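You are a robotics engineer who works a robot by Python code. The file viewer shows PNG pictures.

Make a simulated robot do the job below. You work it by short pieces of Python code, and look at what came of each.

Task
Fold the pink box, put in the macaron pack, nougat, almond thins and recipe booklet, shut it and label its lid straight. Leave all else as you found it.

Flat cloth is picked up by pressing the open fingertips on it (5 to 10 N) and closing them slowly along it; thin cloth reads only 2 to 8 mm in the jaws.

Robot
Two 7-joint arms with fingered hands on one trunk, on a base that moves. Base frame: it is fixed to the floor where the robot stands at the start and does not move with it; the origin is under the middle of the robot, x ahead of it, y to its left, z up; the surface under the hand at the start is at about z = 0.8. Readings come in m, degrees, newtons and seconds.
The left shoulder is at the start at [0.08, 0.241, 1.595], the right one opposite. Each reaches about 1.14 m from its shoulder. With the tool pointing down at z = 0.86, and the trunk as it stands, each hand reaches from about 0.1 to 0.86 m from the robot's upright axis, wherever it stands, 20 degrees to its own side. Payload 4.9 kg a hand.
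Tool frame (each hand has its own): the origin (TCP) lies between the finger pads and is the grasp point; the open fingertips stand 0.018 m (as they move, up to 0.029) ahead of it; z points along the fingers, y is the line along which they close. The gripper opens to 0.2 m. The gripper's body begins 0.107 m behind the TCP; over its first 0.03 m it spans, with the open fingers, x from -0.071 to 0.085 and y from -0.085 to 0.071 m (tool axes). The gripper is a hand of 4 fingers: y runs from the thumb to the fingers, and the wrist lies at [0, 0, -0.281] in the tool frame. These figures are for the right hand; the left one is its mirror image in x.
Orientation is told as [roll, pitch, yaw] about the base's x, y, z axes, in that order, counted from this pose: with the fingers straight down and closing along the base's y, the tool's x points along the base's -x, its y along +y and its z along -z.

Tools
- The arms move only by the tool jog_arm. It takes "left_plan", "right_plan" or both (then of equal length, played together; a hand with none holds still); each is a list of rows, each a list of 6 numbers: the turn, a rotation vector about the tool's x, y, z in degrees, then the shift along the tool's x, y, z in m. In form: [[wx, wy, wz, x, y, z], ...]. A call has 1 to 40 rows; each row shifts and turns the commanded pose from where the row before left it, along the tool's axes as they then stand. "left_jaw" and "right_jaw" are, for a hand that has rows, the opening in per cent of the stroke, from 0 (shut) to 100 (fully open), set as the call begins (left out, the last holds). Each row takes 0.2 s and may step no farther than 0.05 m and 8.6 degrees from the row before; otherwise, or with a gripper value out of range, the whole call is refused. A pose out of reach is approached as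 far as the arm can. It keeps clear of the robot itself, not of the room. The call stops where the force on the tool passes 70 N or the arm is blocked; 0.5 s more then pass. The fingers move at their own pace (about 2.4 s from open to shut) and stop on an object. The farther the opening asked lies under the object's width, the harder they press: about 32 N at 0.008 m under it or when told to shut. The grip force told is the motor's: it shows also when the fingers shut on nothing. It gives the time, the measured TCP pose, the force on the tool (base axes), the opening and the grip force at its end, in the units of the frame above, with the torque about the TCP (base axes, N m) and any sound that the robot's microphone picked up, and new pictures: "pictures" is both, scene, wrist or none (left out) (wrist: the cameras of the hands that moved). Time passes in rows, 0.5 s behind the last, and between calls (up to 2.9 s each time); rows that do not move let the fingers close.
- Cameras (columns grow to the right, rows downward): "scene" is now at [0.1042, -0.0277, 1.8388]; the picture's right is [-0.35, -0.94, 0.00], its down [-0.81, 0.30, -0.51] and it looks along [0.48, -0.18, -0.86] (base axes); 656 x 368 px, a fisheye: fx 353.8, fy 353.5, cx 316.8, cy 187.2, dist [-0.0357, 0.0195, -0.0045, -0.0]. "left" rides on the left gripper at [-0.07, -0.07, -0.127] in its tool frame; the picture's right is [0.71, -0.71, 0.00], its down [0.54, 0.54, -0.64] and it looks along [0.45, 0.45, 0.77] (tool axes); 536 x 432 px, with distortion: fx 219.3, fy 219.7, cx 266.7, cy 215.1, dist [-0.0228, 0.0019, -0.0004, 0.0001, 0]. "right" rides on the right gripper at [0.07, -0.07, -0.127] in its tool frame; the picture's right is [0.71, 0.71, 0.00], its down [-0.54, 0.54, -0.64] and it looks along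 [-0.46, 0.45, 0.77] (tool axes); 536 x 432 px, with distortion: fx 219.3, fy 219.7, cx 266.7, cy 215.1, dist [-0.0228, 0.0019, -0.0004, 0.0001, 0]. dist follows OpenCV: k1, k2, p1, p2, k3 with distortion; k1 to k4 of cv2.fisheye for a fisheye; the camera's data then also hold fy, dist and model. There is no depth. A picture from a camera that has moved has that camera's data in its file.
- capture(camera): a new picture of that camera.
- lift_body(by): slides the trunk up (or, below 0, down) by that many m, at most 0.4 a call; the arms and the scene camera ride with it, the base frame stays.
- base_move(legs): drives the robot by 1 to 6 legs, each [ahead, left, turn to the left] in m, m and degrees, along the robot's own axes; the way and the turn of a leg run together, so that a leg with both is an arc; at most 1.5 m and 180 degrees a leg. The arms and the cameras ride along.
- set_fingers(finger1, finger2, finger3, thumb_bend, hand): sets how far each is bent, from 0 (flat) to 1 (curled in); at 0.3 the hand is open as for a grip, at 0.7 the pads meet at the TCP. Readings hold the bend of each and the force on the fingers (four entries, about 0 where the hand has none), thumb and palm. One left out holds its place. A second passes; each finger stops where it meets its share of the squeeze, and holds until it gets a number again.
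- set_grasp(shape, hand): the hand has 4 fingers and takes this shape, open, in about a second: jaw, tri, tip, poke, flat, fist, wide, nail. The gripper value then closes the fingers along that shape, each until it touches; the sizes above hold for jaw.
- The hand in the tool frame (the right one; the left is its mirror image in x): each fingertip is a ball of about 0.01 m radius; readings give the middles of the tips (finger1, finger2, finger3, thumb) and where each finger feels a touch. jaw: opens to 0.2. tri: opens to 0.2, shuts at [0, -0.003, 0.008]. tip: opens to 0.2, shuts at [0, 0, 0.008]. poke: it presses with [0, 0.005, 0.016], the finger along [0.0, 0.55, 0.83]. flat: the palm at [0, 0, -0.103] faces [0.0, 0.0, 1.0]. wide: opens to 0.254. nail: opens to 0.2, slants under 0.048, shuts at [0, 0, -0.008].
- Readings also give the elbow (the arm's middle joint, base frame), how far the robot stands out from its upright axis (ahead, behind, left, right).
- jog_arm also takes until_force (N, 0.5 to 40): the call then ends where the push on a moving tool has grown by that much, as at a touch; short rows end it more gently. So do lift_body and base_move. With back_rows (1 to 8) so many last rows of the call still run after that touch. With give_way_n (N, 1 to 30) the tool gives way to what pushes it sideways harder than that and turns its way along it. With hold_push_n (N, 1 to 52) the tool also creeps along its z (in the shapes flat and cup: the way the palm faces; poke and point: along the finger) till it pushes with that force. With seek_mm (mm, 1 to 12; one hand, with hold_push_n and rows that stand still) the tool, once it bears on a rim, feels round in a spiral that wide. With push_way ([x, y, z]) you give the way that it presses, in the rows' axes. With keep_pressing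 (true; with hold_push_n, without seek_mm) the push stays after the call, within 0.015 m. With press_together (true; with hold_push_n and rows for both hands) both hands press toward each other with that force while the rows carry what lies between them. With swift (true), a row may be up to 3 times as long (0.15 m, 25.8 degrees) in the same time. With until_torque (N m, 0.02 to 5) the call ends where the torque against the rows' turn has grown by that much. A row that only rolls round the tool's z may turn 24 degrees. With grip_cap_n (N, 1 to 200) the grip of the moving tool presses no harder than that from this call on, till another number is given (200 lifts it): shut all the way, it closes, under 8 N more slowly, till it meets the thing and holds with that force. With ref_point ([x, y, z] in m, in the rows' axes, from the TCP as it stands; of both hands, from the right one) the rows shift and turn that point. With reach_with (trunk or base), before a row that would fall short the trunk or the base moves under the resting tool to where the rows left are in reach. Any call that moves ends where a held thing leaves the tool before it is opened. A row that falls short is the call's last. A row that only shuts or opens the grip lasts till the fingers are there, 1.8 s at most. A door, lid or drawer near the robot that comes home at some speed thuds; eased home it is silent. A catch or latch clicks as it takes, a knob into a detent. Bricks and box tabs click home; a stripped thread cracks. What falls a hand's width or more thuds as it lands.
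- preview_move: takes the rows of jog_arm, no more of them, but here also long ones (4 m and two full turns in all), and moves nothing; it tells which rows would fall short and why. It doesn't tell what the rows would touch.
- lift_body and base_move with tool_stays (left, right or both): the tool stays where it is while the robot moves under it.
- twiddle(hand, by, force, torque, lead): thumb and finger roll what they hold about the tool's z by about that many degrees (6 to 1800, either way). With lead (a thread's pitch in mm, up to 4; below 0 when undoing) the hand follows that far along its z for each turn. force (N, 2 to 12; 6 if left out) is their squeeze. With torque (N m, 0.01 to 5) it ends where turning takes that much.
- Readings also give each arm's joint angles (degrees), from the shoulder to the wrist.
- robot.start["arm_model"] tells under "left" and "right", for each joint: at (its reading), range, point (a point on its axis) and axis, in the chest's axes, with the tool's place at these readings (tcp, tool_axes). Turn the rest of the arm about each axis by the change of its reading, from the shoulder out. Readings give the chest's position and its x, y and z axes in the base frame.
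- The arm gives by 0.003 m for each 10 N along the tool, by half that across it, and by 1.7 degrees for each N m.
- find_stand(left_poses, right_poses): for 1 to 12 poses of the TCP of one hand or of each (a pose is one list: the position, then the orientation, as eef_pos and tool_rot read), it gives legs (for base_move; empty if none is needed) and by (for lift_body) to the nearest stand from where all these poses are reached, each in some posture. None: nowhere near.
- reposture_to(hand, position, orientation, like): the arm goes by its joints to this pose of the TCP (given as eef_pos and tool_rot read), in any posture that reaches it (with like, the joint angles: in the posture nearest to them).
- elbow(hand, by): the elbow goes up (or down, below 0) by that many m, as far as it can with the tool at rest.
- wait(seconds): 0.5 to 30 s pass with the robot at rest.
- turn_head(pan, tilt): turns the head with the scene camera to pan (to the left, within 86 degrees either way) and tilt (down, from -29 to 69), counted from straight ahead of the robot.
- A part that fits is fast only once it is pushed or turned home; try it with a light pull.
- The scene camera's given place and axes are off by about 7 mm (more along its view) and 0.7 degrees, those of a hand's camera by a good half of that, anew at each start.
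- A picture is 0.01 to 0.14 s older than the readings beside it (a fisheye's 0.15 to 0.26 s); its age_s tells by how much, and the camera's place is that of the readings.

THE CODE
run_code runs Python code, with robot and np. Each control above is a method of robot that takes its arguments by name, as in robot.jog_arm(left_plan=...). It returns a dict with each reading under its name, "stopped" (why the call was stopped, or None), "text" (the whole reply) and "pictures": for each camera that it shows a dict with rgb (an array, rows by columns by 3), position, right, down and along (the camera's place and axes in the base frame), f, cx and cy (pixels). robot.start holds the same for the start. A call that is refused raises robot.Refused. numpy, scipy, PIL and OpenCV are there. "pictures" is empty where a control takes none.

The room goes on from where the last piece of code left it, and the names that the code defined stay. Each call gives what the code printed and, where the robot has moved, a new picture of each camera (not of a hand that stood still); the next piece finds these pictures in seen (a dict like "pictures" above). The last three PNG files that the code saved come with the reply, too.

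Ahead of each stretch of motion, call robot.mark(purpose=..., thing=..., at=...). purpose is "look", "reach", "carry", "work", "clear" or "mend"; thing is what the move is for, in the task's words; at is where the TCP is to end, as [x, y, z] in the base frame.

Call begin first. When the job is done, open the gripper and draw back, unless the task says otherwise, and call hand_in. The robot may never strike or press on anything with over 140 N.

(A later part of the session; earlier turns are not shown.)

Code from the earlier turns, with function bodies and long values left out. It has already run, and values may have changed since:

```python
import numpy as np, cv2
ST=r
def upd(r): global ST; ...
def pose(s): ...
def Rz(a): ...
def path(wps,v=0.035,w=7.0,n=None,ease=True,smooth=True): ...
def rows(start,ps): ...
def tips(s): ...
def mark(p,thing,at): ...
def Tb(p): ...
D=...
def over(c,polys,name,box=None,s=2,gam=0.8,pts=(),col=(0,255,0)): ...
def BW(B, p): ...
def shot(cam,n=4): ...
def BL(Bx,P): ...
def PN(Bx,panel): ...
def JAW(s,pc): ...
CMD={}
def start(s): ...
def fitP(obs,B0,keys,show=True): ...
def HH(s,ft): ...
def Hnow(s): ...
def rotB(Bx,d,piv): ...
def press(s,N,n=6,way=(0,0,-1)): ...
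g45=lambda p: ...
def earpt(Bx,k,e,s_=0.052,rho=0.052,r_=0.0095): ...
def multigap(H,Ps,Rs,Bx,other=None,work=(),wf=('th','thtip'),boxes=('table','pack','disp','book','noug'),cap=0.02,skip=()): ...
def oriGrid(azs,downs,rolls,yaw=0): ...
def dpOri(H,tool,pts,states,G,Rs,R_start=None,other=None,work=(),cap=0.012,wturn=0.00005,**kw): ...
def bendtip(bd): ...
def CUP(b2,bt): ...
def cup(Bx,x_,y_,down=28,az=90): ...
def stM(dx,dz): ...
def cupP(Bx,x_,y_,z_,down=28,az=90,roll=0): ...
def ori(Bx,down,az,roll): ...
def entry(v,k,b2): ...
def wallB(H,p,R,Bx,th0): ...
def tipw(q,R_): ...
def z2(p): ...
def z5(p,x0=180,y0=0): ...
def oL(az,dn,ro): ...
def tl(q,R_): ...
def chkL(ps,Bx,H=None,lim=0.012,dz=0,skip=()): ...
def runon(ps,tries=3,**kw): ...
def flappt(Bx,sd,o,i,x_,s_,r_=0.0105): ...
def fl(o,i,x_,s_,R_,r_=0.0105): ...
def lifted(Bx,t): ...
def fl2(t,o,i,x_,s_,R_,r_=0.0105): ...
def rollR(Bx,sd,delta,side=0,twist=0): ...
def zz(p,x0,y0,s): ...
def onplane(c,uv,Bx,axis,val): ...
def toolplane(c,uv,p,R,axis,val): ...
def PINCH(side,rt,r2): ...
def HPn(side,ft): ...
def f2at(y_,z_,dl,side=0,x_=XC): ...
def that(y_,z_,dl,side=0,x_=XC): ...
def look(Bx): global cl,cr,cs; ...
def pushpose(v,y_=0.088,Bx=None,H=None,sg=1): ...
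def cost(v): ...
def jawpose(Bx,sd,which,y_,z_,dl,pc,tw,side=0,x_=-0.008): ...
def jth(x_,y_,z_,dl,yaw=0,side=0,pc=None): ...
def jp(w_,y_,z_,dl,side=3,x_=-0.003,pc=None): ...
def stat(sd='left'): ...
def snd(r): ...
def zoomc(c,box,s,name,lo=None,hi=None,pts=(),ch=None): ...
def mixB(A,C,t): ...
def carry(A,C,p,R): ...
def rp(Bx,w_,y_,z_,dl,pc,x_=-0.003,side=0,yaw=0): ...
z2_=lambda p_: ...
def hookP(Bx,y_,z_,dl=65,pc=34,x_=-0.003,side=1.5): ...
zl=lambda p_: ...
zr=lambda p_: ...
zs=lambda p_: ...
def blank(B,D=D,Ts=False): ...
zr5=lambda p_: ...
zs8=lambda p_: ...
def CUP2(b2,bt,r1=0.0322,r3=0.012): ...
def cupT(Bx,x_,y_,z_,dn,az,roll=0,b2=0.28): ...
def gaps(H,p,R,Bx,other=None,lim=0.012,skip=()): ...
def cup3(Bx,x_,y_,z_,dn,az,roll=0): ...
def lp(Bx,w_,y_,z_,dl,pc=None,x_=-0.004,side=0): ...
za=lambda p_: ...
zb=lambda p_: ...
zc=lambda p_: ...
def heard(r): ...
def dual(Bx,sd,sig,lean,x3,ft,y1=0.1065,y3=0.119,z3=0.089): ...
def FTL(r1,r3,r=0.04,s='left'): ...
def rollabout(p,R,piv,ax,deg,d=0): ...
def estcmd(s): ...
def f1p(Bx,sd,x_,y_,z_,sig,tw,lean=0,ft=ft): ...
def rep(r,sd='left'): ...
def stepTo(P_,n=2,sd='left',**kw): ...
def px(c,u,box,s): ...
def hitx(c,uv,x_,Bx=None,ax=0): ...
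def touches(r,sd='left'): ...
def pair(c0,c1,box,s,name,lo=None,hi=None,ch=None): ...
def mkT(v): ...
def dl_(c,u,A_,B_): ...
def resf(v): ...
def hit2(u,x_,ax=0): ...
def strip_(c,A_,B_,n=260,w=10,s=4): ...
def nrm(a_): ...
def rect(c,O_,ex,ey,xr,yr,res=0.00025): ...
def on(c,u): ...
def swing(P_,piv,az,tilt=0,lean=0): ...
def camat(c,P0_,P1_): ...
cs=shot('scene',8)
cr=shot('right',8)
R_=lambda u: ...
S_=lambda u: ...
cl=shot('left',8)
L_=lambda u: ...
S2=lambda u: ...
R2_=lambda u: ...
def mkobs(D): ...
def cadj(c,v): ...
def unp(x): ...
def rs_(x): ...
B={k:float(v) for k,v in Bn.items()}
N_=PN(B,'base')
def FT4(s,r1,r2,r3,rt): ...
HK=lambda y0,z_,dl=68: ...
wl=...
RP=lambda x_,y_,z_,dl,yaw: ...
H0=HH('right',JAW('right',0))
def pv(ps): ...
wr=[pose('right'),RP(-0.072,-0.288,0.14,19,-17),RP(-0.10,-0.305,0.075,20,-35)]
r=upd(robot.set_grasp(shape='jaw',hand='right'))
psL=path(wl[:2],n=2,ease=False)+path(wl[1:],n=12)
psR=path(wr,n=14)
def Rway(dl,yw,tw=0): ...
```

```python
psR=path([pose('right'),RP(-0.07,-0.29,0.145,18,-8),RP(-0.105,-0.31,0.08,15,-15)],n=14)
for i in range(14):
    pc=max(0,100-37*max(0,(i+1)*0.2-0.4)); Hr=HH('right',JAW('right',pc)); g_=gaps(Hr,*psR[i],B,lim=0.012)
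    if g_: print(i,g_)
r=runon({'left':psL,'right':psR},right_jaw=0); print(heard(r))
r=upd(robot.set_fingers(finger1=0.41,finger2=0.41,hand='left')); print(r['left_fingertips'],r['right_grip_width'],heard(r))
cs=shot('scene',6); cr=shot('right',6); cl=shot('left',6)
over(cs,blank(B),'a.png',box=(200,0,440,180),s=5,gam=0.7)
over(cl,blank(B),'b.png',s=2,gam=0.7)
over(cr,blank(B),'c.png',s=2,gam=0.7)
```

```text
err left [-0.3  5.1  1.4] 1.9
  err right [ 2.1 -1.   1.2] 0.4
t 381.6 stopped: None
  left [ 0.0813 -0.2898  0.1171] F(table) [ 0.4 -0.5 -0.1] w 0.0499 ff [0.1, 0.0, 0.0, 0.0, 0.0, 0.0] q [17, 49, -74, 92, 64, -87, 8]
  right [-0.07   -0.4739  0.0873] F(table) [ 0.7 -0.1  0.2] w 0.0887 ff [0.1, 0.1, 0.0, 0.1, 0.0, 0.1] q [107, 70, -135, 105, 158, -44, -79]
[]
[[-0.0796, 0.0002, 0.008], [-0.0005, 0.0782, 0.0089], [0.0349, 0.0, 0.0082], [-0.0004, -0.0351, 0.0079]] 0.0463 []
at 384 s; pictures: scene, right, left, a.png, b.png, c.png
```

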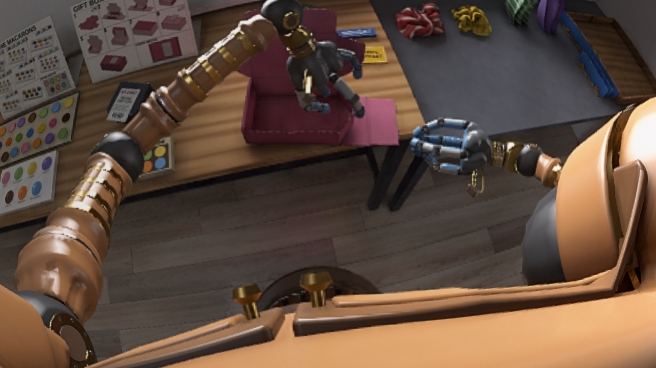

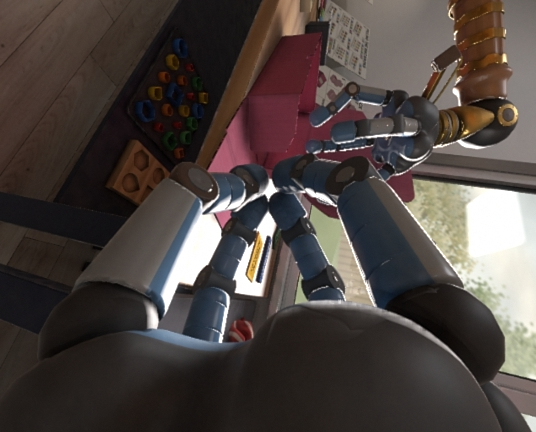

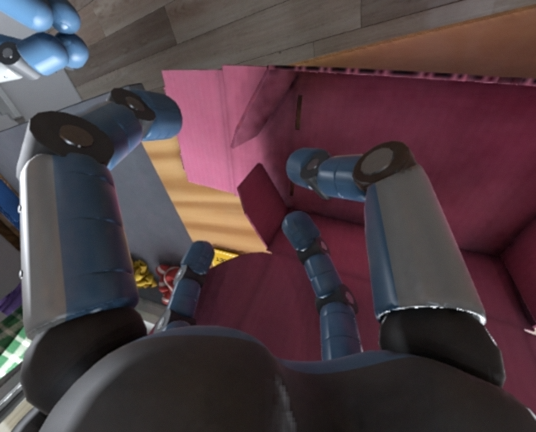

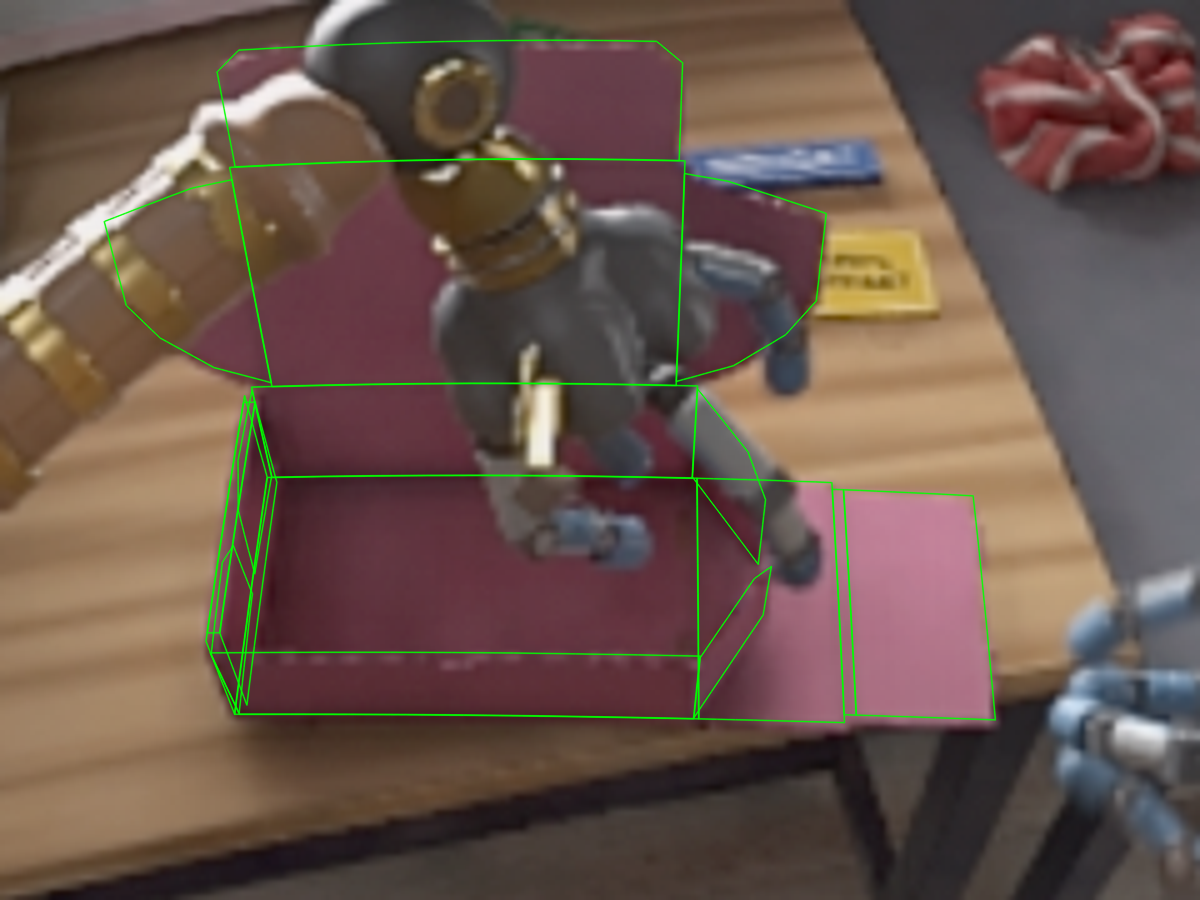

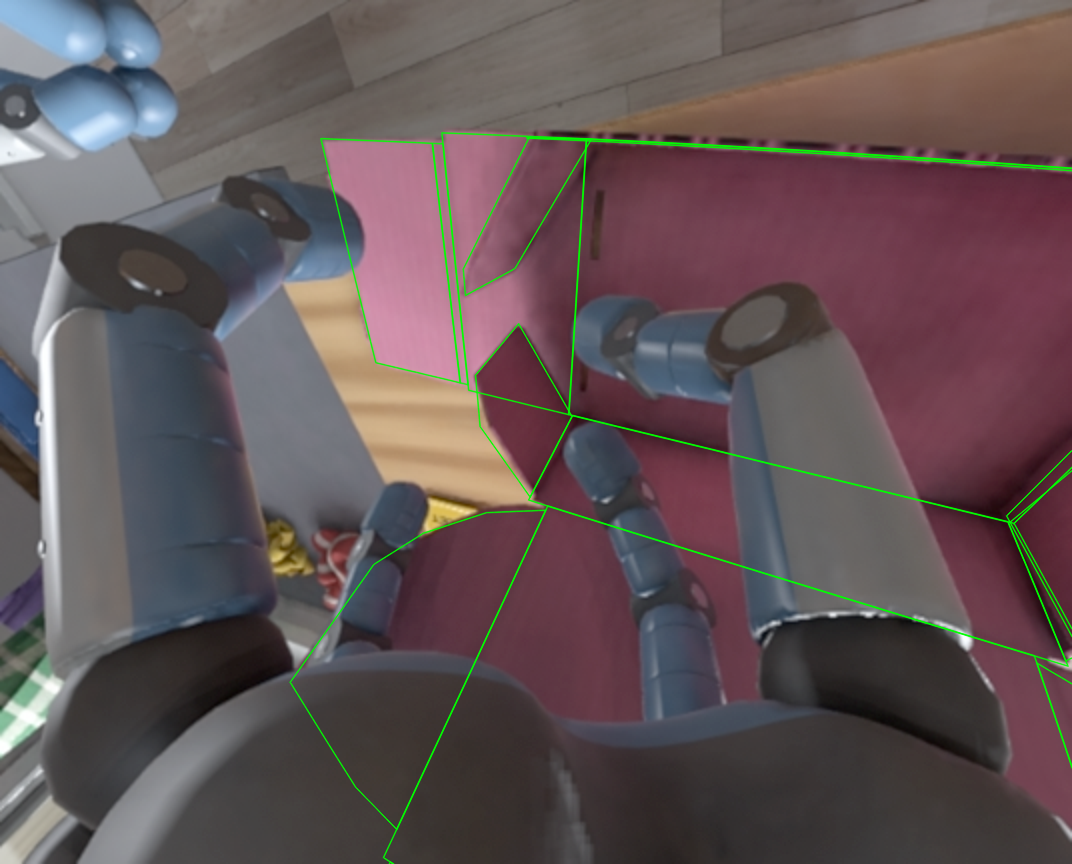

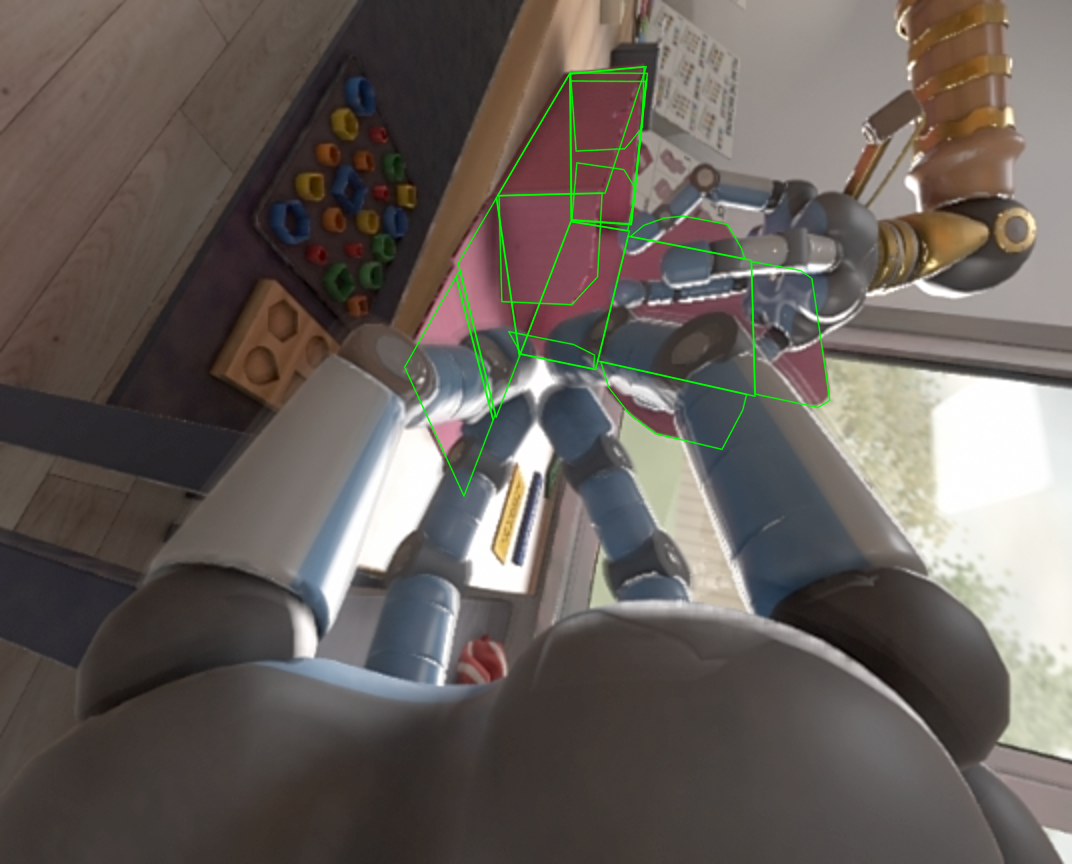

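```python
print(ST['right_elbow'],ST['right_fingertips'],ST['stands out'])
Ho=Hnow('left')
for y0 in (-0.088,-0.092,-0.095):
    for z_ in (0.06,0.04,0.025,0.011):
        print(y0,z_,gaps(Ho,*HK(y0,z_),B,lim=0.012,skip=('table','base')))
def Rway2(dl,yw,dx=0.0):
    w2=[pose('right'),RP(-0.105,-0.31,-0.0,dl,yw),RP(-0.10,-0.305,-0.036,dl,yw)]
    w2b=[w2[-1],RP(-0.069+dx,-0.272,-0.036,dl,yw)]
    w3=[w2b[-1],RP(-0.069+dx,-0.272,0.02,dl,yw),RP(-0.054+dx,-0.258,0.05,dl,yw*.85),RP(-0.04+dx,-0.236,0.076,17,yw*.6),RP(-0.025+dx,-0.205,0.074,20,yw*.3),RP(-0.012+dx,-0.172,0.064,21,yw*.1),RP(-0.005+dx,-0.149,0.058,22,0)]
    return path(w2,n=6),path(w2b,n=3),path(w3,n=18)
q1,q2,q3=Rway2(15,-15,-0.01); print(pv({'right':q1+q2+q3}))
for P_ in q1+q2+q3: print(BL(B,P_[0]).round(3),gaps(H0,*P_,None,lim=0.015))
```

```text
[-0.2596, -0.6518, 1.2156] [[0.0336, 0.0, 0.0073], [-0.0001, 0.0333, 0.0085], [-0.0318, 0.0005, 0.0079], [-0.0001, -0.0333, 0.0085]] [0.685, 0.3, 0.382, 0.73]
-0.088 0.06 {'eFR:f1': 12, 'eBR:f2': 11}
-0.088 0.04 {'eFR:f1': 6, 'eBR:f2': 6}
-0.088 0.025 {'eFR:f1': 3, 'eBR:f2': 3}
-0.088 0.011 {'eFR:f1': 2, 'eBR:f2': 2, 'wR:f2': 11}
-0.092 0.06 {}
-0.092 0.04 {'eFR:f1': 10, 'eBR:f2': 10}
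-0.092 0.025 {'eFR:f1': 6, 'eBR:f2': 6}
-0.092 0.011 {'eFR:f1': 5, 'eBR:f2': 5, 'wR:f2': 11}
-0.095 0.06 {}
-0.095 0.04 {'eBR:f2': 12}
-0.095 0.025 {'eFR:f1': 9, 'eBR:f2': 9}
-0.095 0.011 {'eFR:f1': 8, 'eBR:f2': 8, 'wR:f2': 11}
every row is in reach
[-0.105 -0.318  0.072] {}
[-0.106 -0.318  0.05 ] {}
[-0.107 -0.318  0.024] {}
[-0.107 -0.317 -0.001] {}
[-0.104 -0.315 -0.023] {}
[-0.102 -0.312 -0.034] {}
[-0.095 -0.301 -0.034] {}
[-0.088 -0.29  -0.034] {}
[-0.081 -0.279 -0.034] {'table:f2': 11, 'table:f3': 13}
[-0.081 -0.279 -0.027] {'table:f2': 11, 'table:f3': 13}
[-0.081 -0.279 -0.015] {'table:f2': 11, 'table:f3': 13}
[-0.081 -0.279 -0.001] {'table:f2': 12, 'table:f3': 13}
[-0.081 -0.279  0.012] {'table:f3': 13}
[-0.081 -0.279  0.024] {}
[-0.076 -0.275  0.036] {}
[-0.069 -0.269  0.047] {}
[-0.063 -0.262  0.058] {}
[-0.058 -0.254  0.071] {}
[-0.052 -0.246  0.078] {}
[-0.046 -0.235  0.078] {}
[-0.04  -0.222  0.077] {}
[-0.034 -0.21   0.076] {}
[-0.029 -0.198  0.073] {}
[-0.024 -0.185  0.069] {}
[-0.02  -0.173  0.065] {}
[-0.017 -0.162  0.062] {}
[-0.015 -0.156  0.061] {}
at 384 s; pictures: scene
```

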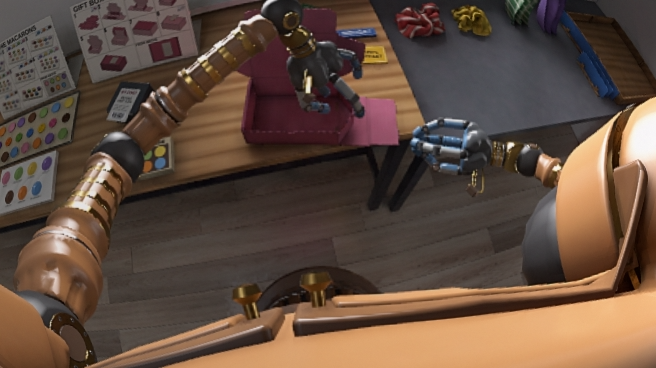

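```python
mark('work','pink box: right ears',HK(-0.087,0.011)[0])
psL=path([pose('left'),HK(-0.093,0.055),HK(-0.091,0.022),HK(-0.087,0.002)],n=8)
psR=path([pose('right'),RP(-0.105,-0.312,0.0,15,-15),RP(-0.10,-0.308,-0.036,15,-15)],n=8)
r=runon({'left':psL,'right':psR},right_jaw=0); print(heard(r)); touches(r); print(BL(B,tips('left')).round(4),r['right_fingertips'])
cl=shot('left',4); over(cl,blank(B),'b.png',s=2,gam=0.7)
```

```text
err left [-0.7 -4.1  7.7] 0.6
  err right [-1.2 -1.4  0.4] 0.2
t 386.6 stopped: None
  left [ 0.0812 -0.298   0.0304] F(table) [-5.5  2.1 17.2] w 0.073 ff [0.0, 0.0, 3.0, 0.1, 13.7, 0.1] q [16, 45, -78, 85, 59, -79, 3]
  right [-0.068  -0.4736 -0.0295] F(table) [-0.  -0.3  1. ] w 0.0001 ff [0.1, 0.0, 0.0, 0.1, 0.0, 0.1] q [106, 57, -135, 86, 152, -52, -84]
    left_touch : [None, None, [0.0313, -0.0041, 0.0185], [0.0068, -0.0333, 0.0183]]
[]
touch [None, None, [0.0193, -0.0947, -0.0002], [-0.0187, -0.0916, -0.0009]]
[[-0.0576 -0.1686  0.0408]
 [ 0.0582 -0.1677  0.0397]
 [ 0.0245 -0.0931  0.0114]
 [-0.0219 -0.0943  0.0118]] [[0.0112, -0.0003, 0.0082], [0.0006, 0.0092, 0.0093], [-0.0099, 0.0013, 0.0093], [0.0002, -0.0081, 0.0091]]
at 387 s; pictures: scene, right, left, b.png
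```

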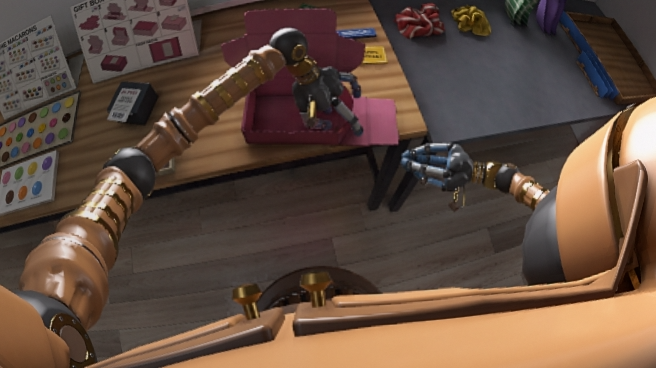

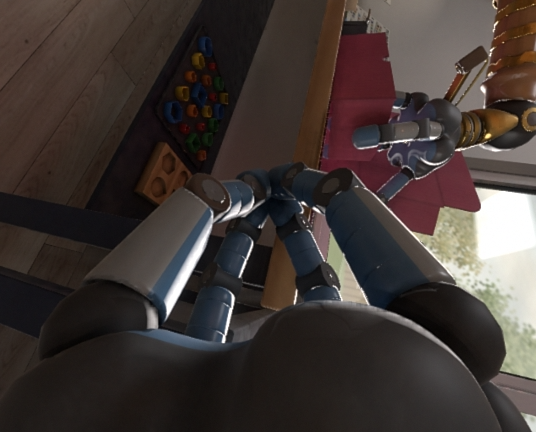

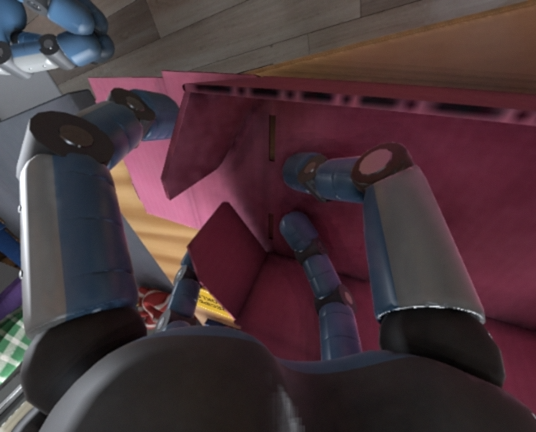

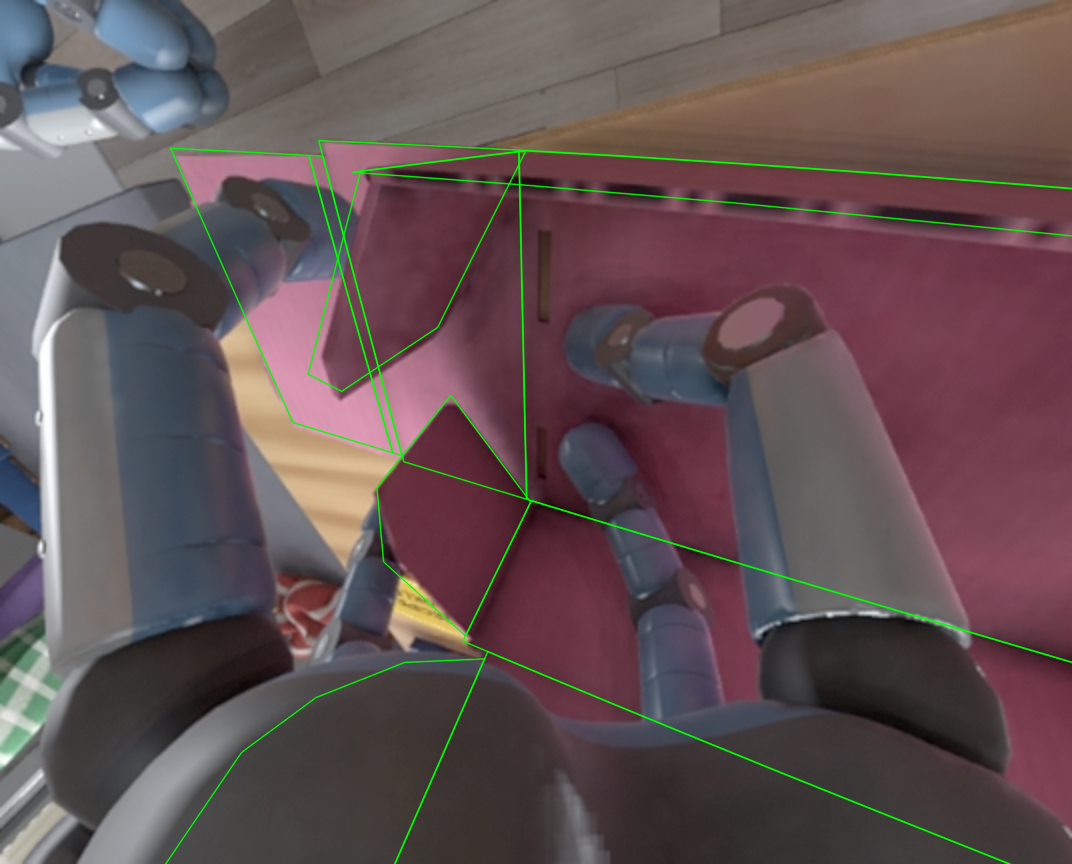

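```python
r=upd(robot.set_fingers(finger1=0.63,finger2=0.63,hand='left')); print(r['t'],r['left_bend'],r['left_finger forces'],r['left_force'],heard(r)); print(BL(B,tips('left')).round(4))
cl=shot('left',4); over(cl,[],'b.png',s=2,gam=0.7)
```

```text
387.7 [0.52, 0.52, 0.61, 0.6] [0.1, 0.2, 3.9, 0.0, 11.7, 0.0] [-4.6, 2.1, 15.2] []
[[-0.0366 -0.1508  0.0293]
 [ 0.037  -0.149   0.0283]
 [ 0.0244 -0.0934  0.0111]
 [-0.0224 -0.0937  0.0123]]
at 388 s; pictures: scene, left, b.png
```

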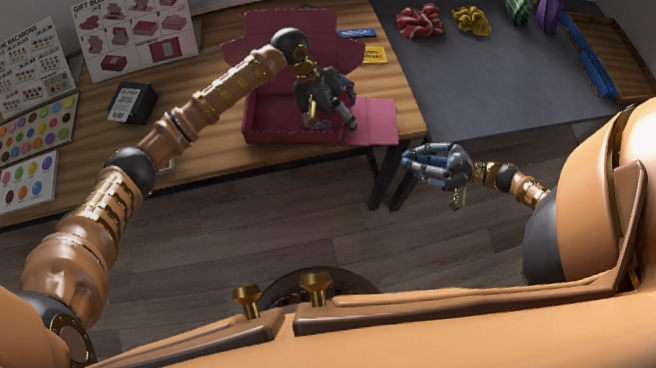

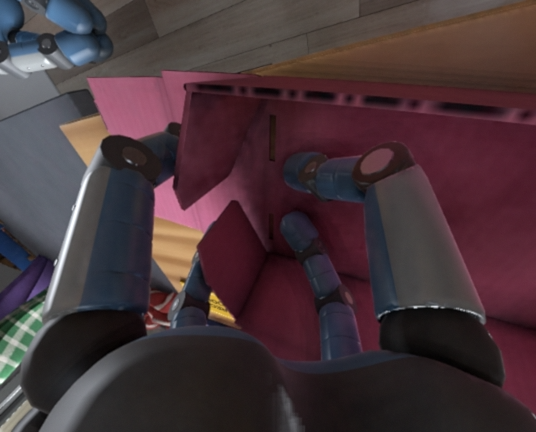

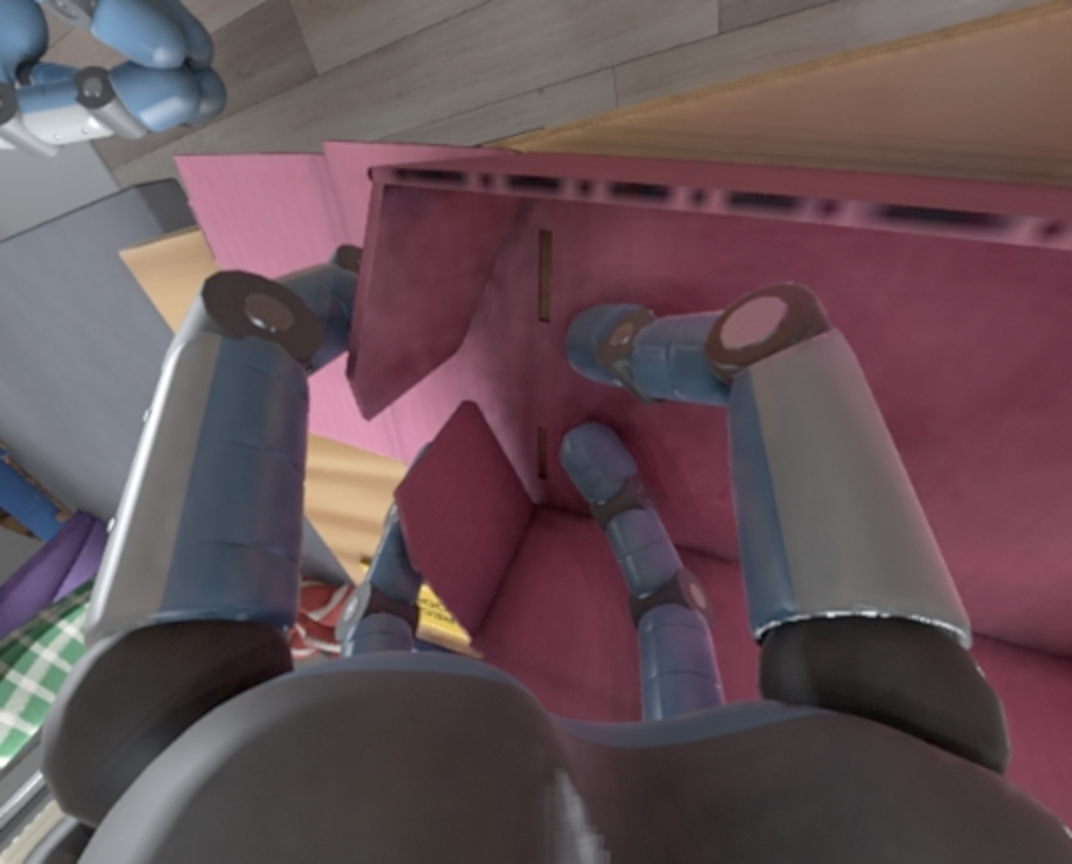

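```python
estcmd('left'); P0_=start('left'); pm,Rm_=pose('left'); piv=tips('left')[2:].mean(0); pivc=P0_[0]+P0_[1]@(Rm_.T@(piv-pm))
n=6; psL=[]
for i in range(1,n+1):
    u=i/n; P_,Q=swing(P0_,pivc,0,0,-22*u); psL.append((P_[0]+N_@np.array([-0.015*u,0.0036*u,-0.002*u]),P_[1]))
print(np.degrees(np.arcsin(-psL[-1][1][2,2])),(psL[-1][1][:,2]@N_).round(2))
psR=path([pose('right'),RP(-0.079,-0.272,-0.036,15,-15)],n=n)
mark('work','pink box: right ears',psL[-1][0])
r=runon({'left':psL,'right':psR}); print(heard(r),r['left_bend']); touches(r); print(BL(B,tips('left')).round(4))
cs=shot('scene',6); cr=shot('right',6); cl=shot('left',6)
Bq={**B,'x':B['x']-0.01,'eFR':90,'eBR':90}
over(cs,blank(Bq),'a.png',box=(230,40,470,220),s=5,gam=0.7)
over(cl,blank(Bq),'b.png',s=2,gam=0.7)
over(cr,blank(Bq),'c.png',box=(200,80,420,300),s=4,gam=0.6)
```

```text
46.35548717726177 [-0.01 -0.69 -0.72]
  err left [0.4 0.4 6.7] 1.1
  err right [ 0.7 -0.  -1.1] 0.1
t 389.5 stopped: None
  left [ 0.072  -0.2849  0.0335] F(table) [ 2.3 -3.2 15.3] w 0.0307 ff [9.5, 2.4, 8.3, 0.0, 11.3, 0.0] q [28, 35, -76, 87, 70, -71, -15]
  right [-0.0371 -0.4422 -0.031 ] F(table) [0.2 1.  0.3] w 0.0001 ff [0.0, 0.0, 0.0, 0.1, 0.0, 0.0] q [103, 54, -134, 86, 151, -48, -82]
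    left_touch : [[-0.0541, -0.0049, -0.0285], [0.0082, 0.053, -0.0281], [0.0382, 0.0016, 0.0148], [0.0015, -0.0286, 0.0154]]
[] [0.61, 0.63, 0.61, 0.6]
touch [[-0.0537, -0.1066, 0.0738], [0.0313, -0.1043, 0.072], [0.0166, -0.0917, 0.0012], [-0.0307, -0.0957, 0.0036]]
[[-0.0312 -0.1249  0.0387]
 [ 0.0063 -0.1197  0.0375]
 [ 0.0136 -0.0905  0.0103]
 [-0.0326 -0.0897  0.0102]]
at 390 s; pictures: scene, right, left, a.png, b.png, c.png
```

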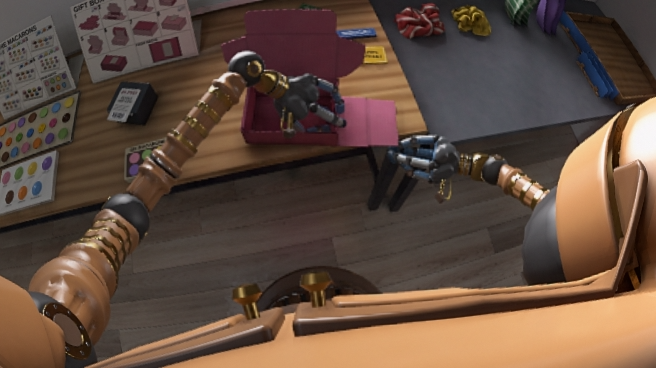

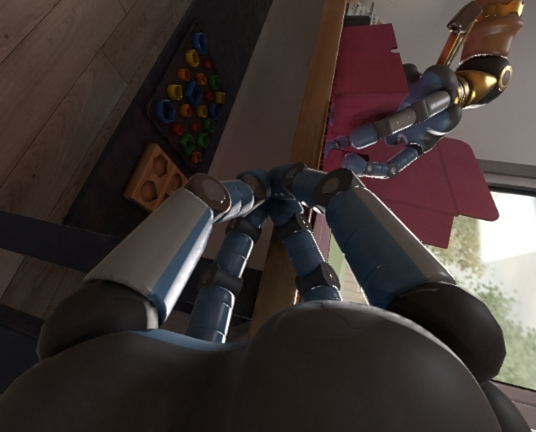

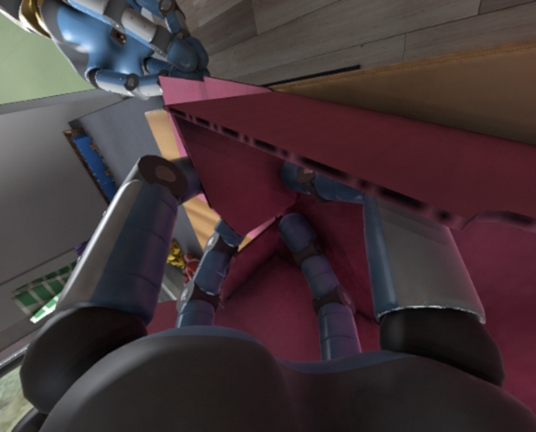

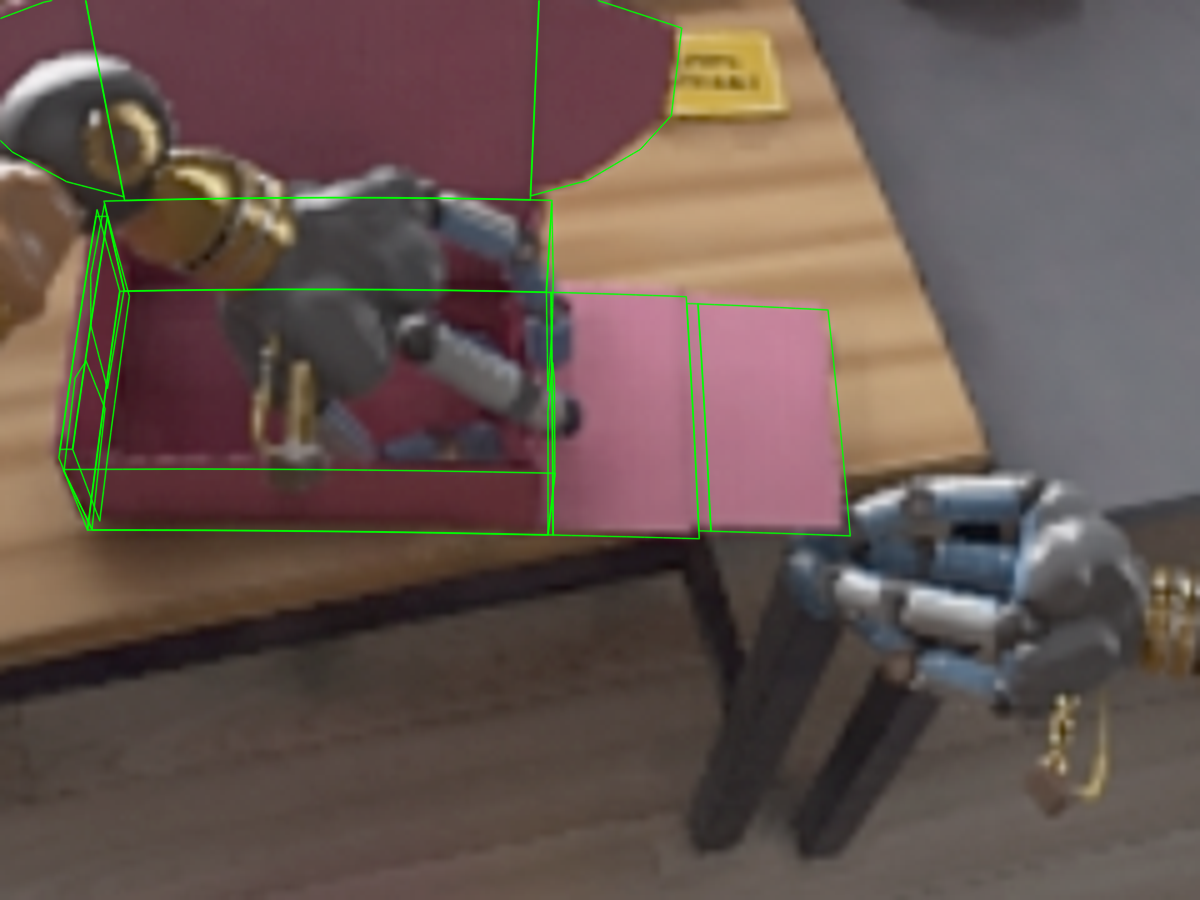

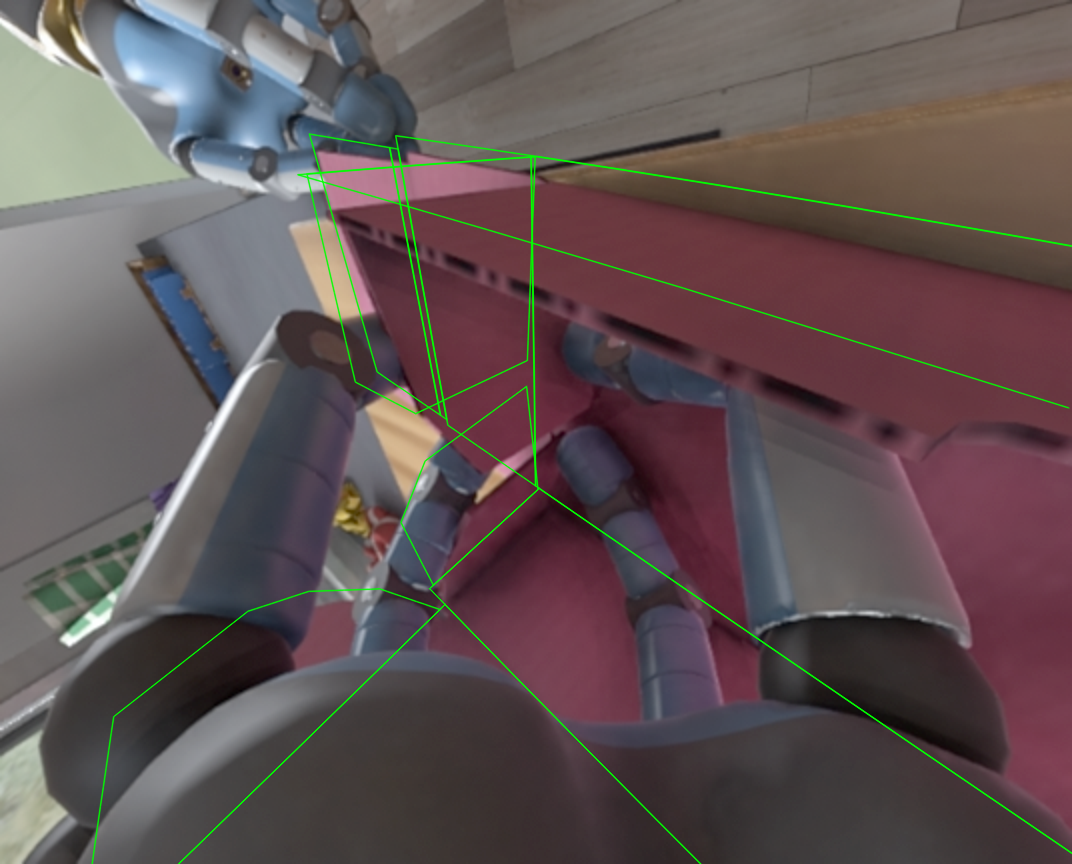

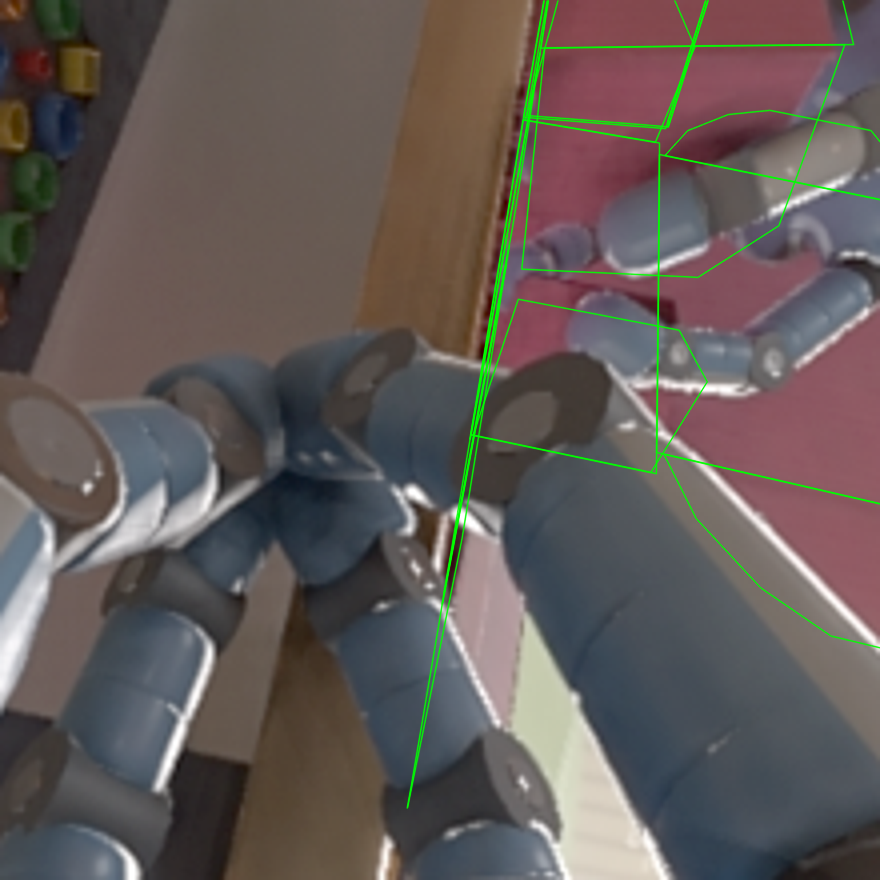

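```python
a,b,h,bo,ho=D['a'],D['b'],D['h'],D['bo'],D['ho']; ye=bo+ho+D['top']+D['inn']
S_=lambda u:px(cs,u,(230,40,470,220),5); L_=lambda u:px(cl,u,(0,0,536,432),2)
over(cs,[],'a.png',box=(230,80,430,170),s=7,gam=0.7)
over(cl,[],'b.png',box=(130,50,330,130),s=7,gam=0.7)
```

```text
at 390 s; pictures: a.png, b.png
```

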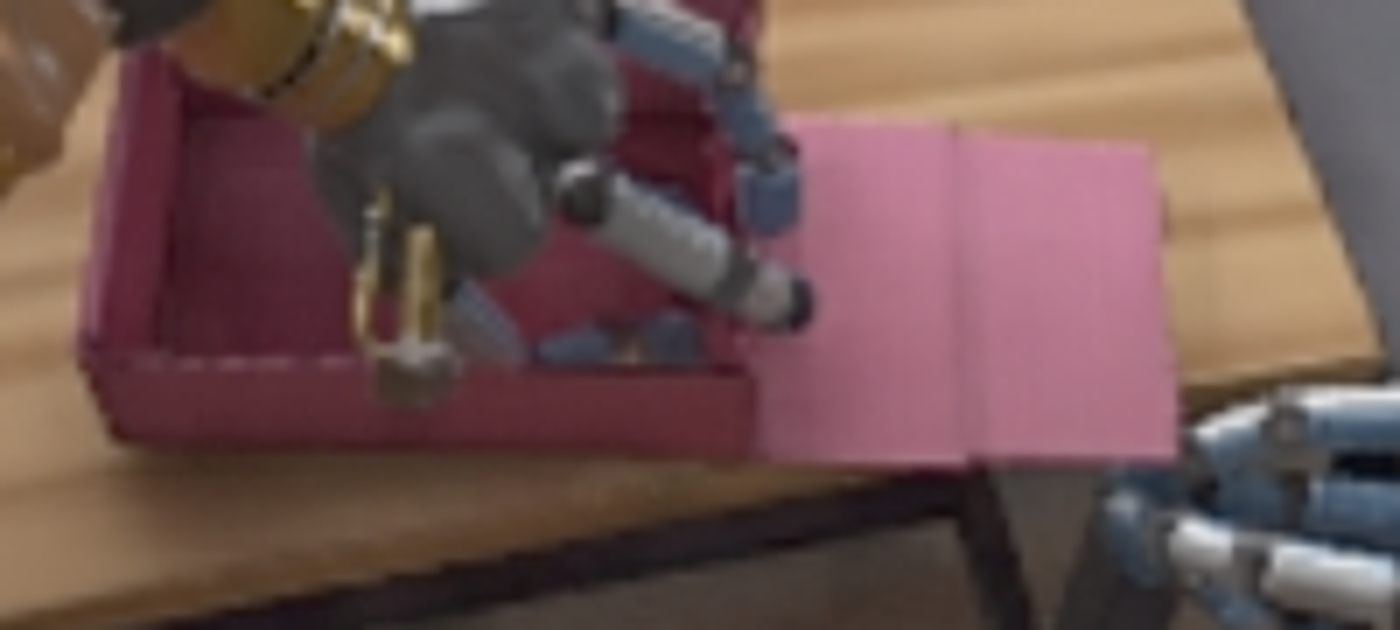

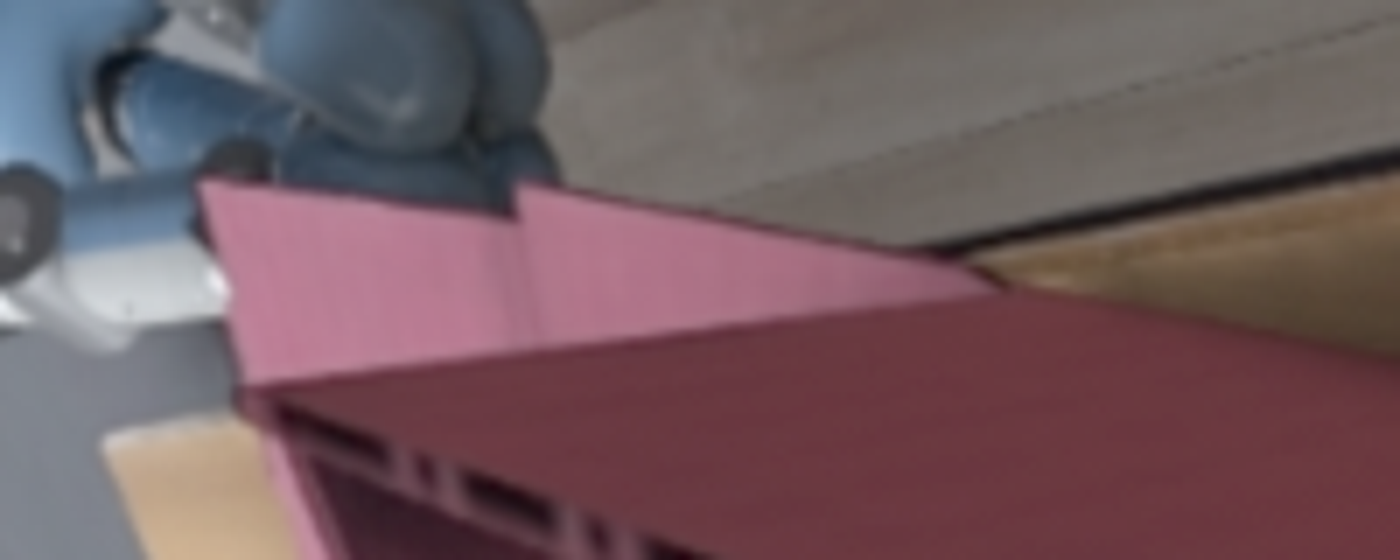

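```python
S_=lambda u:px(cs,u,(230,80,430,170),7); L_=lambda u:px(cl,u,(130,50,330,130),7)
obs=[(cs,'iR',(-0.073,-ye),S_((1175,460))),(cs,'iR',(0.073,-ye),S_((1147,148))),(cs,'oR',(-a,-(bo+ho)),S_((968,468))),(cs,'oR',(a,-(bo+ho)),S_((955,125))),(cs,'base',(-a,bo),S_((115,440))),(cs,'F',(-a-h,-b),S_((755,372))),
 (cl,'iR',(-0.073,-ye),L_((198,182))),(cl,'oR',(-a,-(bo+ho)),L_((515,185))),(cl,'base',(-a,-bo),L_((1005,290))),(cl,'F',(-a-h,-b),L_((245,395)))]
B=fitP(obs,{**B,'eFR':108,'eBR':108},['x','y','yaw','F','oR']); N_=PN(B,'base')
print(BL(B,tips('right')).round(4),Tb(tips('right')).round(4),Tb(BW(B,[-0.073,-ye,0])))
print(gaps(Hnow('right'),*pose('right'),B,lim=0.02))
```

```text
res [-0.5 -0.7 -0.  -0.5 -1.2 -1.3 -1.  -0.4 -1.1 -0.4  0.1 -0.9  0.2 -2.1
 -0.   0.4  0.1 -0.1 -3.4  0.1] {'x': 0.1072, 'y': -0.1863, 'yaw': -14.5793, 'F': 85.1313, 'oR': 0.3848}
[[-0.0807 -0.2724 -0.0297]
 [-0.0667 -0.275  -0.0307]
 [-0.0657 -0.2787 -0.0433]
 [-0.0791 -0.2754 -0.0428]] [[-0.0395 -0.4296 -0.0257]
 [-0.0266 -0.4357 -0.0267]
 [-0.0266 -0.4395 -0.0393]
 [-0.0388 -0.433  -0.0388]] [-0.035  -0.4428  0.004 ]
{'iR:f1': 13, 'iR:f2': 11, 'table:f2': 10, 'table:f3': 12}
at 390 s; pictures: none, as the robot has not moved
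```

```python
Hl=Hnow('left'); print(BL(B,tips('left')).round(4))
for o_ in (65,70,75,80): print(o_,gaps(Hl,*pose('left'),{**B,'oR':o_,'iR':25},lim=0.004,skip=('base','table','eFR','eBR','F','B')))
w3=[pose('right'),RP(-0.068,-0.271,-0.022,15,-15),RP(-0.067,-0.270,0.02,15,-15),RP(-0.054,-0.256,0.05,15,-13),RP(-0.04,-0.234,0.076,17,-9),RP(-0.025,-0.205,0.074,20,-5),RP(-0.012,-0.176,0.064,21,-2),RP(-0.005,-0.156,0.058,22,0)]
psR=path(w3,n=20)
for P_ in psR: print(BL(B,P_[0]+0.008*P_[1][:,2]).round(3),gaps(H0,*P_,None,(Hl,*pose('left')),lim=0.012))
print(pv({'right':psR}))
```

```text
[[-0.0284 -0.1289  0.0387]
 [ 0.009  -0.1231  0.0375]
 [ 0.0159 -0.0938  0.0103]
 [-0.0303 -0.0937  0.0102]]
65 {'oR:f1': 0}
70 {'oR:f1': -3, 'oR:f2': 1}
75 {'oR:f1': -7, 'oR:f2': -2}
80 {'oR:f1': -10, 'oR:f2': -5}
[-0.071 -0.274 -0.032] {'table:f2': 8, 'table:f3': 9}
[-0.068 -0.271 -0.023] {'table:f2': 4, 'table:f3': 6}
[-0.068 -0.271 -0.012] {'table:f2': 3, 'table:f3': 5}
[-0.067 -0.27   0.   ] {'table:f2': 5, 'table:f3': 5}
[-0.067 -0.27   0.012] {'table:f3': 6}
[-0.067 -0.27   0.024] {}
[-0.063 -0.266  0.034] {}
[-0.057 -0.26   0.044] {}
[-0.053 -0.254  0.053] {}
[-0.048 -0.248  0.064] {}
[-0.044 -0.241  0.073] {}
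[-0.039 -0.232  0.076] {}
[-0.034 -0.223  0.075] {}
[-0.028 -0.212  0.075] {}
[-0.023 -0.201  0.073] {}
[-0.018 -0.191  0.07 ] {}
[-0.014 -0.181  0.066] {}
[-0.01  -0.17   0.062] {}
[-0.007 -0.161  0.059] {}
[-0.005 -0.156  0.058] {}
every row is in reach
at 390 s; pictures: scene
```

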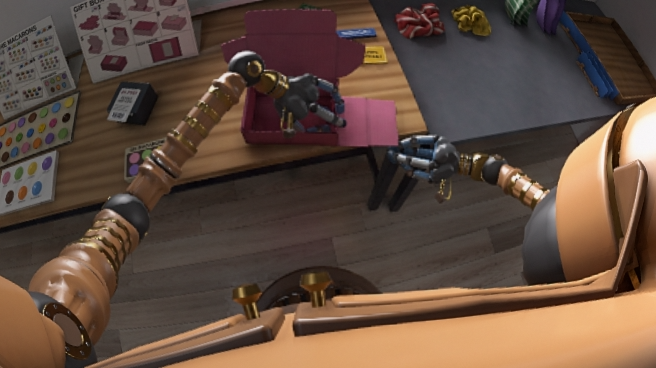

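```python
w3[-1]=RP(-0.008,-0.165,0.059,22,0); w3[-2]=RP(-0.015,-0.182,0.066,21,-2)
psR=path(w3,n=20)
mark('work','pink box: right side wall',psR[-1][0])
r=runon({'right':psR[:11]}); print(heard(r)); touches(r,'right'); print(ST['left_force'])
cs=shot('scene',4); cr=shot('right',4); cl=shot('left',4)
Bq={**B,'oR':27,'iR':20}
over(cs,blank(Bq),'a.png',box=(230,40,470,220),s=5,gam=0.7)
over(cl,blank(Bq),'b.png',s=2,gam=0.7)
```

```text
err right [-1.8  0.5 -0.9] 0.2
t 392.4 stopped: None
  right [-0.0036 -0.4173  0.0749] F(table) [-0.8 -0.5 -1.1] w 0.0001 ff [1.0, 0.0, 0.0, 0.0, 0.0, 0.0] q [99, 63, -129, 101, 148, -41, -68]
    left_touch : [[-0.0527, -0.0067, -0.0293], [0.0069, 0.052, -0.0278], [0.0376, 0.0004, 0.0143], [0.0007, -0.0299, 0.0145]]
    right_touch : [[0.0368, 0.0051, -0.0044], None, None, None]
[]
touch [[-0.0703, -0.2432, 0.1006], None, None, None]
[-0.3, -5.1, 17.3]
at 392 s; pictures: scene, right, left, a.png, b.png
```

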